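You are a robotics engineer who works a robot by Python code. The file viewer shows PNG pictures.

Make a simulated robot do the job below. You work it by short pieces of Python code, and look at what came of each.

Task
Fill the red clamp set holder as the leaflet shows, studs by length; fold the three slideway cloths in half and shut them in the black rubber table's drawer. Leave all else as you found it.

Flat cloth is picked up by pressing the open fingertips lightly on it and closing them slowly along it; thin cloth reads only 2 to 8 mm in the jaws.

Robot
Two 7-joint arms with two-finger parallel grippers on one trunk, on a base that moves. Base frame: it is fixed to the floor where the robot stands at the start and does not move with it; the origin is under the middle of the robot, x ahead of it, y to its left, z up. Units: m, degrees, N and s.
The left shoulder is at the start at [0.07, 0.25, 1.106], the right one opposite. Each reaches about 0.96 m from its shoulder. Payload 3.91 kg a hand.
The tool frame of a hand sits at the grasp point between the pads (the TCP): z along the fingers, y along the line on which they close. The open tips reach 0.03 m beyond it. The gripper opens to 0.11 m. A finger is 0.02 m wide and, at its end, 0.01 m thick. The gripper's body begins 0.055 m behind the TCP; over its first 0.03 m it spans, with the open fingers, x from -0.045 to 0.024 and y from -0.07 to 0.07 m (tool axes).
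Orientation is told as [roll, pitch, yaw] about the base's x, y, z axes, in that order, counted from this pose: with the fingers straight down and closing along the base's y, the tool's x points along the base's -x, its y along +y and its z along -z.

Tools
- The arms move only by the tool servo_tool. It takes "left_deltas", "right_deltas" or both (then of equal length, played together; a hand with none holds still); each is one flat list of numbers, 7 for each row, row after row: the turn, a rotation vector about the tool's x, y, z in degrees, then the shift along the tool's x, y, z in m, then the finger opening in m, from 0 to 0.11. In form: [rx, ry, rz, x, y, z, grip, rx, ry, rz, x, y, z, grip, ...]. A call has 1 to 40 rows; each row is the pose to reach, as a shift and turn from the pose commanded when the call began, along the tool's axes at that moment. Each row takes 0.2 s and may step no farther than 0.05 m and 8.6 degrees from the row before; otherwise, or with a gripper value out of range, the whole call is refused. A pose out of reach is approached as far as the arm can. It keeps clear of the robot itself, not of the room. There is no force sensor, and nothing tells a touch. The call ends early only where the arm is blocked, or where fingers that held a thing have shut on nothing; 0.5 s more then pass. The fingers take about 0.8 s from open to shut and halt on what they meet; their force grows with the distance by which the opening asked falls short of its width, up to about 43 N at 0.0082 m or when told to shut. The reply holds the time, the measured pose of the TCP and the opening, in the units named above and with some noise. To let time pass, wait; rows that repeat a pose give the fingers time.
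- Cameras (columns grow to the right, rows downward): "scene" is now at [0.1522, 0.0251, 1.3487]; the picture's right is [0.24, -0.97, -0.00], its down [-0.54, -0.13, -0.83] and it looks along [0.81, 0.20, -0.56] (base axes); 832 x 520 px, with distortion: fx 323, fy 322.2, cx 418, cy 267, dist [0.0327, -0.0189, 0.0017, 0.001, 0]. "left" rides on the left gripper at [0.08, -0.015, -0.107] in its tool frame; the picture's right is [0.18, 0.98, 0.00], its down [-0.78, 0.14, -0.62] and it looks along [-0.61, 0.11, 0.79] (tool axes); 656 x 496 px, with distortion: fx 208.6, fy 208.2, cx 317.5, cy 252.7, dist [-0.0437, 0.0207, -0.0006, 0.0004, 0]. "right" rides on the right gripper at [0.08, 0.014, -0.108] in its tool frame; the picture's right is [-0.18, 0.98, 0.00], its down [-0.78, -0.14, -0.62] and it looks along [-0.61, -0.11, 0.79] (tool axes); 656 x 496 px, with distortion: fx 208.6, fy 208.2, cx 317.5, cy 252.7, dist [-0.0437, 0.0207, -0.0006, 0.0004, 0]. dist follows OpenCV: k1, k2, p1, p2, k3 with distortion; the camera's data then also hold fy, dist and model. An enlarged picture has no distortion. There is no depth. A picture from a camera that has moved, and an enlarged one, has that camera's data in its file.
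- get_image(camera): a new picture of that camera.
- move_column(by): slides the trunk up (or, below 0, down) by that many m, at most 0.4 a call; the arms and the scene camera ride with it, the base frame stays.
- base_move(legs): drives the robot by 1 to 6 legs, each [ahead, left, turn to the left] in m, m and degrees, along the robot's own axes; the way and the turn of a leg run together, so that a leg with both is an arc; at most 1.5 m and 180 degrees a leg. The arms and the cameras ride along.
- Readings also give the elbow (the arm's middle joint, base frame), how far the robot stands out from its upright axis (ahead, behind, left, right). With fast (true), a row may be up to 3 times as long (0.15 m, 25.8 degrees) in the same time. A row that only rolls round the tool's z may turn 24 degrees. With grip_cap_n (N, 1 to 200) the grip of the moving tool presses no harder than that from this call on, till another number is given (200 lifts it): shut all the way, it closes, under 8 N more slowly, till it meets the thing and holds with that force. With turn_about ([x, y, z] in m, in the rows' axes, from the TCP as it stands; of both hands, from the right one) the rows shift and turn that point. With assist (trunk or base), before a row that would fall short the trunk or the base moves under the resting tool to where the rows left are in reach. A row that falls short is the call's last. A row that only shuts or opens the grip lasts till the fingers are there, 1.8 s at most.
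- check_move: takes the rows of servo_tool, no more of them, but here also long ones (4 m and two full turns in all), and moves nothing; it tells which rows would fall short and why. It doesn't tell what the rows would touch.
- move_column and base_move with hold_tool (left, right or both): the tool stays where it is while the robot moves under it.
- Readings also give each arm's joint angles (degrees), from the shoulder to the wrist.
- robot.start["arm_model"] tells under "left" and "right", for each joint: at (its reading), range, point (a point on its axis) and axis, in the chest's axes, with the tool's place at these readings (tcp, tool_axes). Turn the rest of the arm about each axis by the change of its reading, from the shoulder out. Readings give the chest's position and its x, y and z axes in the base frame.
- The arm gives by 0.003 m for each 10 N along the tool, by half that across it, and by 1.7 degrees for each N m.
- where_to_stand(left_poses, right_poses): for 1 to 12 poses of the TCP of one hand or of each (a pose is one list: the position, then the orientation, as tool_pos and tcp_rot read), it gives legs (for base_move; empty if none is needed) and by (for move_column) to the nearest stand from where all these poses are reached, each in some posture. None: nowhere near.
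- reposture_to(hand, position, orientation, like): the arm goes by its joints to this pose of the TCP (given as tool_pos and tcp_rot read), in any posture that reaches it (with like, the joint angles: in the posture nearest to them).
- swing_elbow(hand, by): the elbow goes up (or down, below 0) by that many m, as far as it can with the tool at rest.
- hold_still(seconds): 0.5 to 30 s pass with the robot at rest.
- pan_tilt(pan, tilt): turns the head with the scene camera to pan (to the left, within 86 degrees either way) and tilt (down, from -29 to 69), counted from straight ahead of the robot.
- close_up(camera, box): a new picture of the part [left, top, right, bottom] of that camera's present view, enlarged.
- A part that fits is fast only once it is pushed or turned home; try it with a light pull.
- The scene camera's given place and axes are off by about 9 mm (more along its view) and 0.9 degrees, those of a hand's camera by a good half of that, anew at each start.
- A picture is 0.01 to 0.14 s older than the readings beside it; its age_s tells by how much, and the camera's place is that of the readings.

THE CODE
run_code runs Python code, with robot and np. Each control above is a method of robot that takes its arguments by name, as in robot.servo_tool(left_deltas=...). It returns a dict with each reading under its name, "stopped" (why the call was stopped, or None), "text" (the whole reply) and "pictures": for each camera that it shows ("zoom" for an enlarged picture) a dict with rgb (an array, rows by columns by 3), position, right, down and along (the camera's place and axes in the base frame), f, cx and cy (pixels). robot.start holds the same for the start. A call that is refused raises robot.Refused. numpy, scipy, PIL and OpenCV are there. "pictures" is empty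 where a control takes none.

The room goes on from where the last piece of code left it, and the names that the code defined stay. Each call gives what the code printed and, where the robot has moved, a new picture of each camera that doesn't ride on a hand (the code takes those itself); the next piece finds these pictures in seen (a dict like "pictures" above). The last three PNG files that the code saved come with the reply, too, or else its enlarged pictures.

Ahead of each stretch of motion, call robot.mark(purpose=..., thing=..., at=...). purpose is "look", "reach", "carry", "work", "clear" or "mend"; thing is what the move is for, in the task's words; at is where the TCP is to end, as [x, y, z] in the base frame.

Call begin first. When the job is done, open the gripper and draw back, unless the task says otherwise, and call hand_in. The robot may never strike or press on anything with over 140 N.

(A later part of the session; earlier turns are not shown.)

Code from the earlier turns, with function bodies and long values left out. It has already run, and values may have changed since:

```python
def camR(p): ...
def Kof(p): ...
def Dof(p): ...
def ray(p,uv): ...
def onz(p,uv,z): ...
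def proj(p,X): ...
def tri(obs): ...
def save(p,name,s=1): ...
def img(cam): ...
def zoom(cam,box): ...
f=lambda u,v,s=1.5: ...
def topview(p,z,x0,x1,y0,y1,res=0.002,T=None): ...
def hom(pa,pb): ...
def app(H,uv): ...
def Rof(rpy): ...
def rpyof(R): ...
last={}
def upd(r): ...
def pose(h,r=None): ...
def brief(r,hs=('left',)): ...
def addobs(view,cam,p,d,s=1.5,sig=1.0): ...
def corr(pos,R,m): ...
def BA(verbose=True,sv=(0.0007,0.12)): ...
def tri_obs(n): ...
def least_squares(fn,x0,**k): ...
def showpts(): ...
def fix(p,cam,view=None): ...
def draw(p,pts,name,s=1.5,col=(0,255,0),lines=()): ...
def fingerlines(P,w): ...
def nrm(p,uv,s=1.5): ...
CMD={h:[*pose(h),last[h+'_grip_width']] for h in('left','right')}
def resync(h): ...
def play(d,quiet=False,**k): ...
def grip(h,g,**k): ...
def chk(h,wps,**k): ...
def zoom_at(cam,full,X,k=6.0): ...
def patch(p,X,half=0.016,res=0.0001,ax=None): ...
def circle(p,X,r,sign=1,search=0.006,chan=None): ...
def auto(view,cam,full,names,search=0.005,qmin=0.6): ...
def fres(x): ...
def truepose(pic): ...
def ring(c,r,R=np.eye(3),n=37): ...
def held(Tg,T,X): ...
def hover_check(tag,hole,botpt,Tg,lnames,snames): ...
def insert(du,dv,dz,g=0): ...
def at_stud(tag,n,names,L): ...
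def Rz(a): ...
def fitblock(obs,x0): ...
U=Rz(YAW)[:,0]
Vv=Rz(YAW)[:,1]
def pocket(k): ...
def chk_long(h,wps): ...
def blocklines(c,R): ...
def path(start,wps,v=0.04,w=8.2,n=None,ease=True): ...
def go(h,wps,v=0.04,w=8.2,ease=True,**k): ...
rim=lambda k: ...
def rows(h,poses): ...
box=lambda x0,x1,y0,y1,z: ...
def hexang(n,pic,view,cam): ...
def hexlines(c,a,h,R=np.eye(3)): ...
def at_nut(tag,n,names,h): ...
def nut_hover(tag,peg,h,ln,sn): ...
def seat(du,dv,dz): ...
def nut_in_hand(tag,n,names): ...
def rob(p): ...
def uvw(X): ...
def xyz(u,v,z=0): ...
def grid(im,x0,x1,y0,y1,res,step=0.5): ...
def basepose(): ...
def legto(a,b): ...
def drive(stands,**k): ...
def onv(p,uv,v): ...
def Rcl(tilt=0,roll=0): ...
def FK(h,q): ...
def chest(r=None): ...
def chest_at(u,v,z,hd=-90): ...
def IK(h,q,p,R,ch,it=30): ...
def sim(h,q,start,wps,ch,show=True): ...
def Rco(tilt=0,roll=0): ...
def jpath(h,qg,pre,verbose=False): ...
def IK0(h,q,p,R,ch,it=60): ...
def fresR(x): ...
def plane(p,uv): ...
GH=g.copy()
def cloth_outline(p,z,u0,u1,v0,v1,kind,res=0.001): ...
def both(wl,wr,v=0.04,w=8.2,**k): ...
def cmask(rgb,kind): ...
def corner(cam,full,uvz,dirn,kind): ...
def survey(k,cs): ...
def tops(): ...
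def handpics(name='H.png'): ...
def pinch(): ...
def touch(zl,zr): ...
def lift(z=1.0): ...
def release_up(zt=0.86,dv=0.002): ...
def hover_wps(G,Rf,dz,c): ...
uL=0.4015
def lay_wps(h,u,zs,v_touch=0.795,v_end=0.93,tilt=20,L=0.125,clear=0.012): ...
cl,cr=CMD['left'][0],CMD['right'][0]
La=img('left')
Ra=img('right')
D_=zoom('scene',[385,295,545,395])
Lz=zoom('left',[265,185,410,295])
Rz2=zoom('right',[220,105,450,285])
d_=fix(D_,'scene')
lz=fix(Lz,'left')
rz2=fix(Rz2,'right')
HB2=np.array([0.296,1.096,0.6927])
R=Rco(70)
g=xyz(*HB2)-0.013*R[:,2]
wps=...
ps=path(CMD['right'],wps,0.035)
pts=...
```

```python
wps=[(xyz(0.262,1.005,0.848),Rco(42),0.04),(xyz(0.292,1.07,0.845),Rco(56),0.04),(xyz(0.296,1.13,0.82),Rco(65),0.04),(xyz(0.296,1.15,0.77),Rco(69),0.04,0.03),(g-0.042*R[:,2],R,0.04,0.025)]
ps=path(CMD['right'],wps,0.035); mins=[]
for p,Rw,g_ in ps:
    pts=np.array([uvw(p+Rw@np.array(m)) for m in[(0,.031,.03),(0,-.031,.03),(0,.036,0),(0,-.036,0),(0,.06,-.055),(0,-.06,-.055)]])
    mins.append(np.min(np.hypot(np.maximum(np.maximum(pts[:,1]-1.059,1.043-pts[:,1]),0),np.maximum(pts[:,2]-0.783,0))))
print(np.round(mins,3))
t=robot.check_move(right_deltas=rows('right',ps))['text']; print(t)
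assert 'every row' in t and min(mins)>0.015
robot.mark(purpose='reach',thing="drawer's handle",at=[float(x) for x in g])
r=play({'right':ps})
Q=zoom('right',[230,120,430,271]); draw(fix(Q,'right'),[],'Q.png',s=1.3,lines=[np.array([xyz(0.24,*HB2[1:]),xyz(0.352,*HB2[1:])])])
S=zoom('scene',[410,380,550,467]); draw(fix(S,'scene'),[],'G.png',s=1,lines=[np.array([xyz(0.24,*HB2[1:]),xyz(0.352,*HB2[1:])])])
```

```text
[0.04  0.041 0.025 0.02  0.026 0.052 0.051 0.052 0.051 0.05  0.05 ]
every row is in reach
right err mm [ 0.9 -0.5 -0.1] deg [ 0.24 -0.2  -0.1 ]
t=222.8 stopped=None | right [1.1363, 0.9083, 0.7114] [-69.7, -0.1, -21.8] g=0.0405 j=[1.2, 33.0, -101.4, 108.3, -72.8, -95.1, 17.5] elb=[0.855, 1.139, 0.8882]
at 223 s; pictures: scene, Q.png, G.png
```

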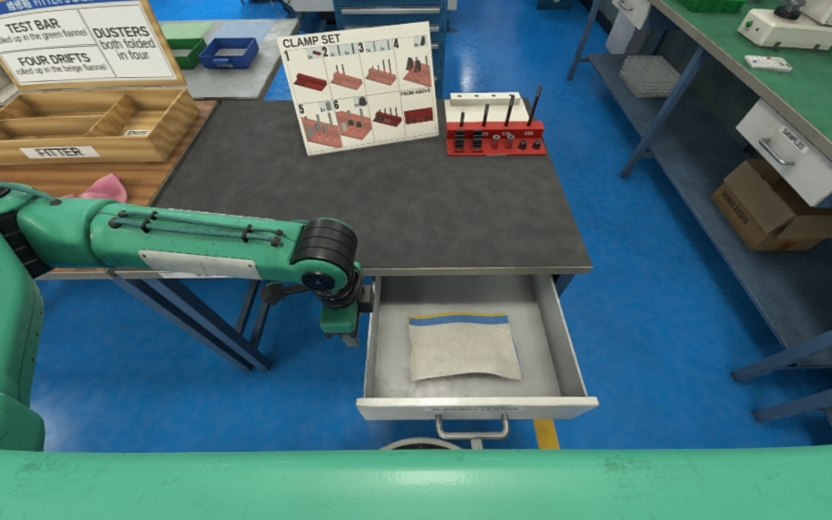

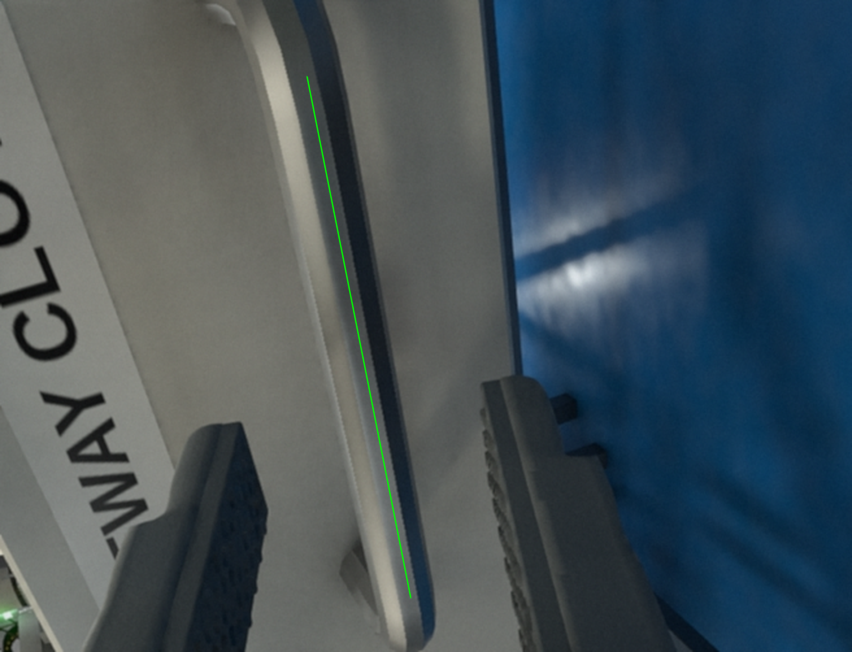

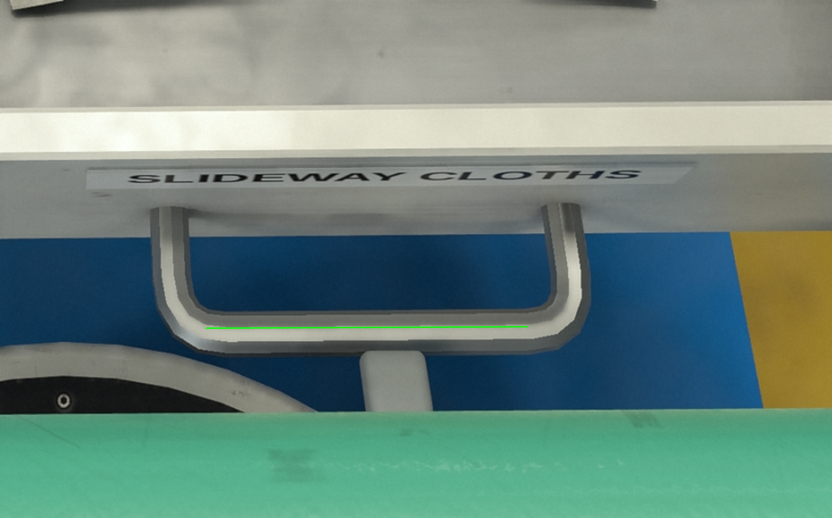

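```python
g=xyz(0.296,1.0972,0.6932)-0.013*R[:,2]
r=go('right',[(g,R,0.038,0.018)],quiet=True); r=grip('right',0.0)
assert 0.011<last['right_grip_width']<0.016
v0=uvw(g)[1]
robot.mark(purpose='work',thing="black rubber table's drawer",at=[float(x) for x in GH])
at=lambda v_:g+(v_-v0)*Vv
r=go('right',[(at(v0-0.02),None,0,0.01),(at(0.85),None,0,0.028),(at(0.812),None,0,0.012)])
print(uvw(pose('right')[0]),'lag',(pose('right')[0]-CMD['right'][0])@Vv)
r=go('right',[(at(0.791),None,0,0.006)])
print(uvw(pose('right')[0]),'lag',(pose('right')[0]-CMD['right'][0])@Vv)
save(img('right'),'R.png',1.3)
```

```text
right err mm [ 0.7 -0.5 -0. ] deg [-0.22 -0.02 -0.2 ]
t=224.5 stopped=None | right [1.1219, 0.8728, 0.6976] [-70.2, -0.1, -21.9] g=0.0135 j=[4.5, 32.7, -99.6, 106.2, -69.5, -92.1, 18.8] elb=[0.8499, 1.1202, 0.889]
right err mm [ 3.9  4.8 -1.1] deg [ 0.37 -0.15 -0.  ]
t=227.9 stopped=None | right [1.0152, 0.6017, 0.6965] [-69.6, 0.0, -21.7] g=0.0138 j=[26.7, 29.2, -86.2, 93.0, -44.9, -68.7, 15.7] elb=[0.819, 0.9831, 0.914]
[0.2979 0.8179 0.6965] lag 0.00588690842894676
right err mm [ 6.   9.7 -1.2] deg [ 0.37 -0.15 -0.  ]
t=229.2 stopped=None | right [1.0095, 0.5871, 0.6964] [-69.6, 0.0, -21.7] g=0.0138 j=[27.6, 28.5, -85.4, 91.1, -44.0, -67.0, 15.6] elb=[0.821, 0.975, 0.915]
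[0.298  0.8022 0.6964] lag 0.011214016368088654
at 229 s; pictures: scene, R.png
```

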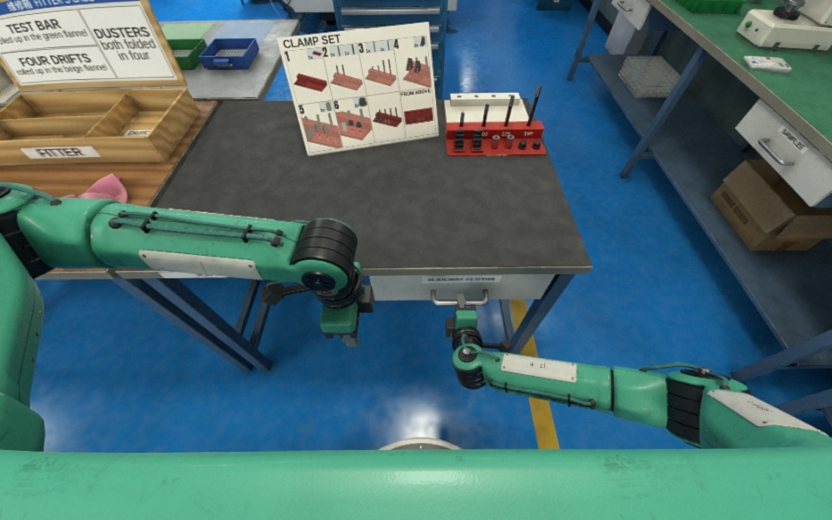

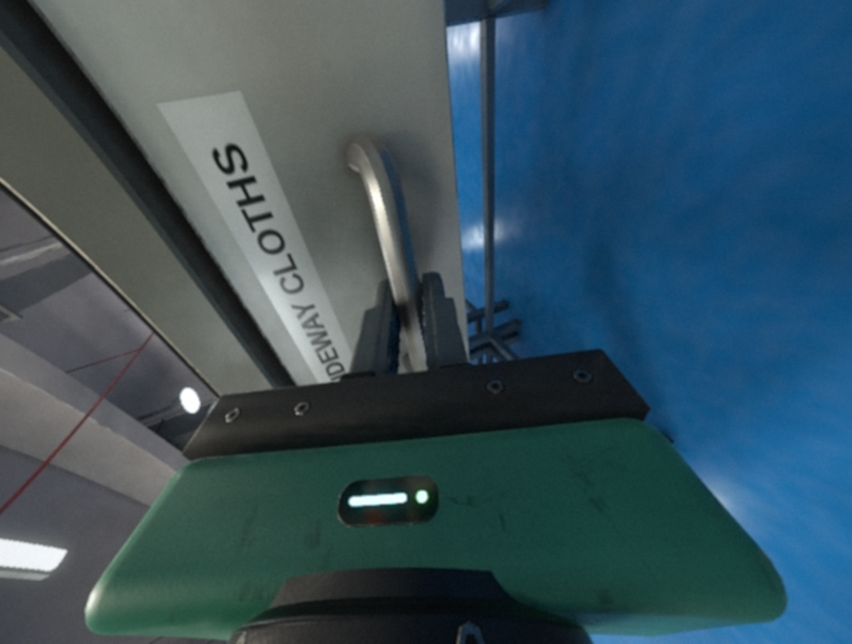

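```python
c=at(0.8015); end=c+0.15*Vv+[0,0,0.07]-0.05*U
robot.mark(purpose='clear',thing="drawer's handle",at=[float(x) for x in end])
r=play({'right':[(c,R,0.0),(c,R,0.04),(c,R,0.04)]},quiet=True)
r=go('right',[(c-0.05*R[:,2],R,0.045,0.022),(end,Rco(60),0.07)])
Sf=img('scene'); F=zoom('scene',[345,245,605,335]); fz=fix(F,'scene')
draw(fz,[],'F.png',s=1.5,lines=[np.array([xyz(0.24,0.789,0.6935),xyz(0.352,0.789,0.6935)]),np.array([xyz(0.527,0.751,0.644),xyz(0.0645,0.751,0.647)])])
save(zoom('scene',[430,80,560,165]),'holder.png',1.5); save(img('right'),'R.png',1.2)
```

```text
right err mm [ 0.2 -0.2 -0.4] deg [-0.35 -0.08  0.2 ]
t=232.1 stopped=None | right [1.0166, 0.7448, 0.7672] [-60.3, -0.2, -21.5] g=0.0696 j=[19.6, 44.2, -88.3, 122.0, -40.4, -79.7, 7.1] elb=[0.761, 1.071, 0.951]
at 232 s; pictures: scene, F.png, holder.png, R.png
```

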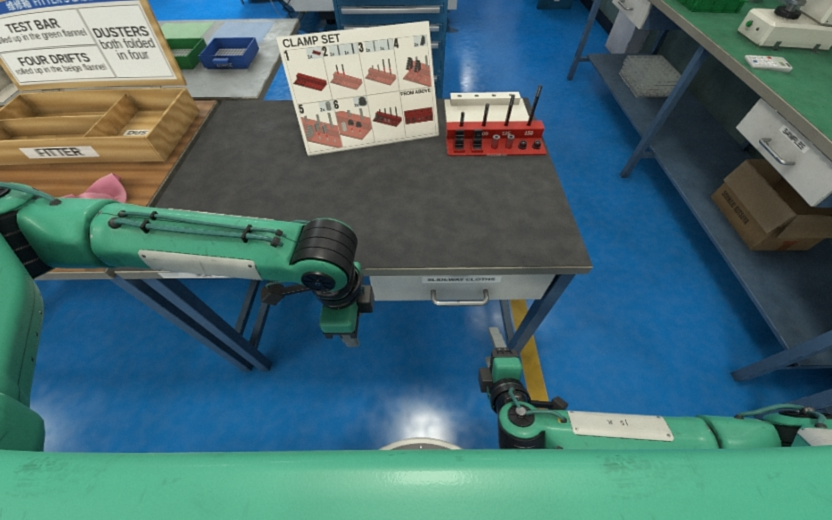

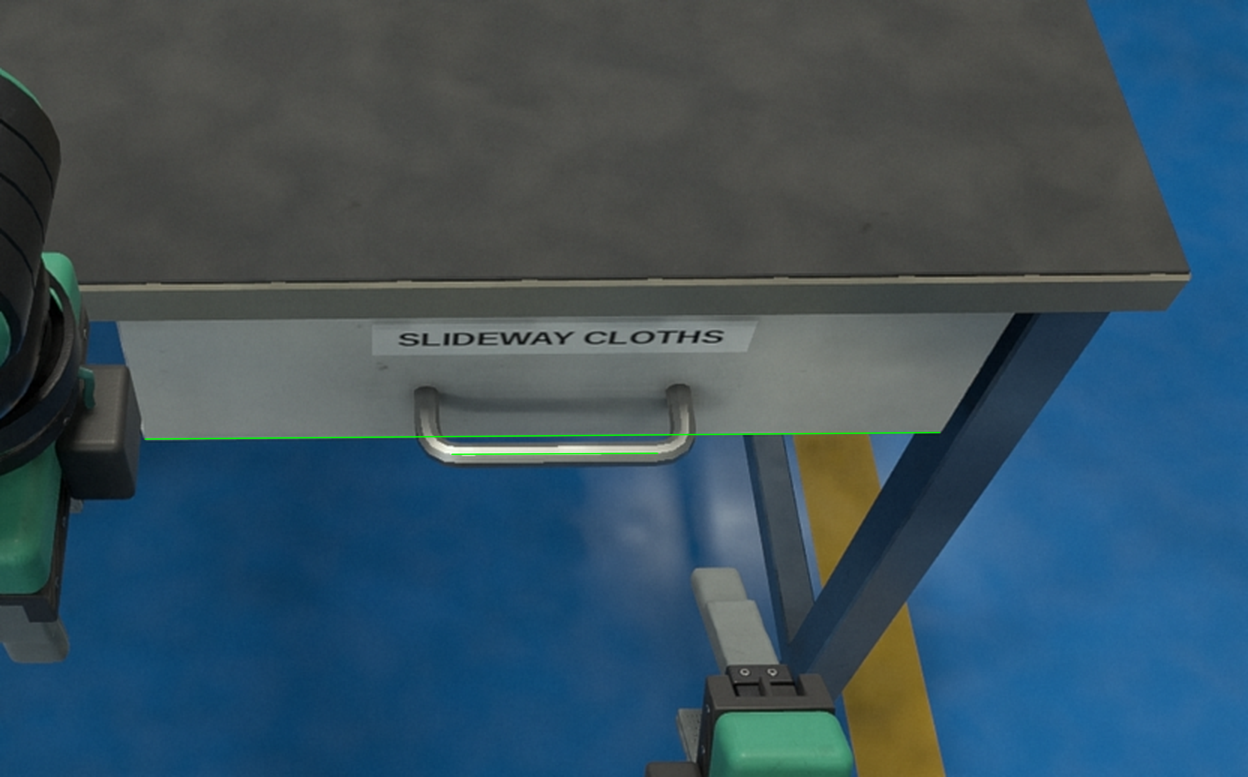

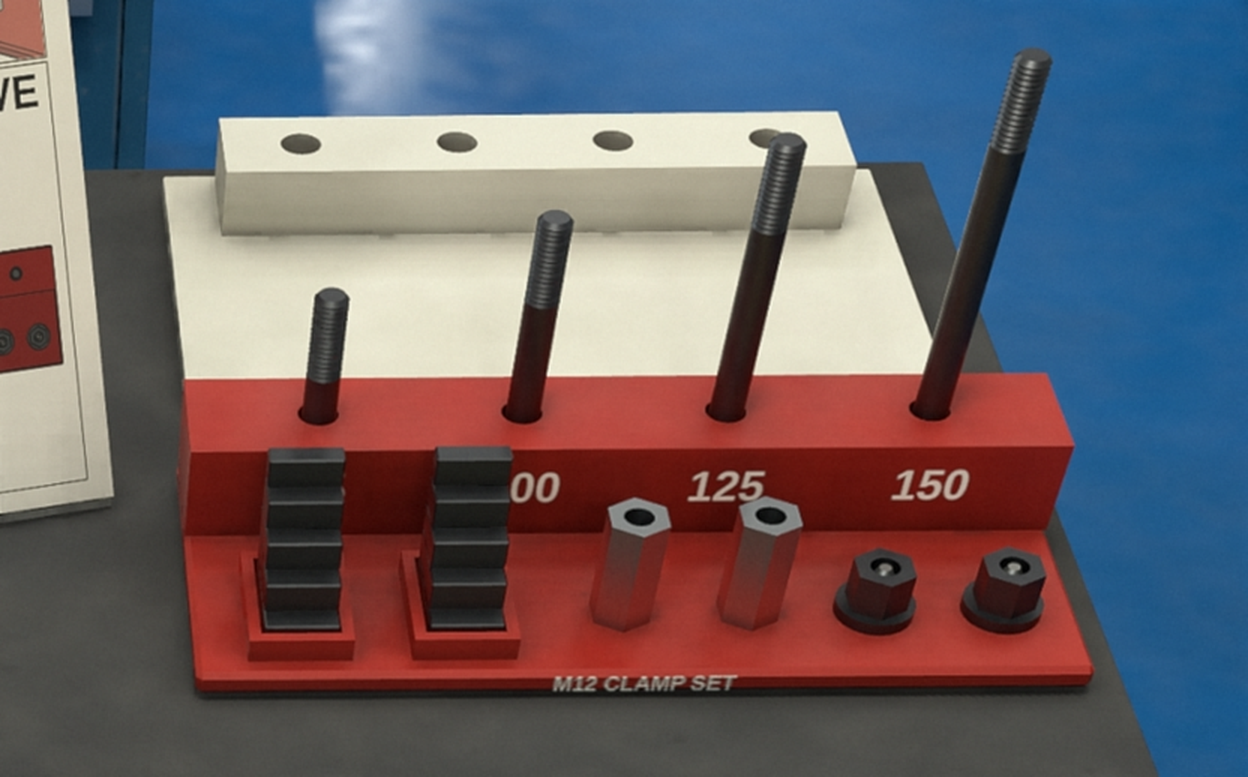

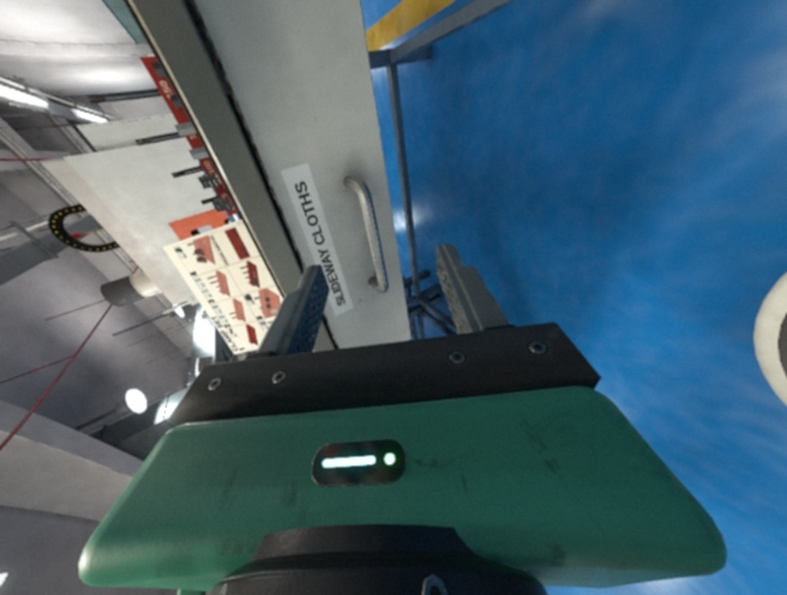

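Request:
hand_in()

```text
Handed in.
```

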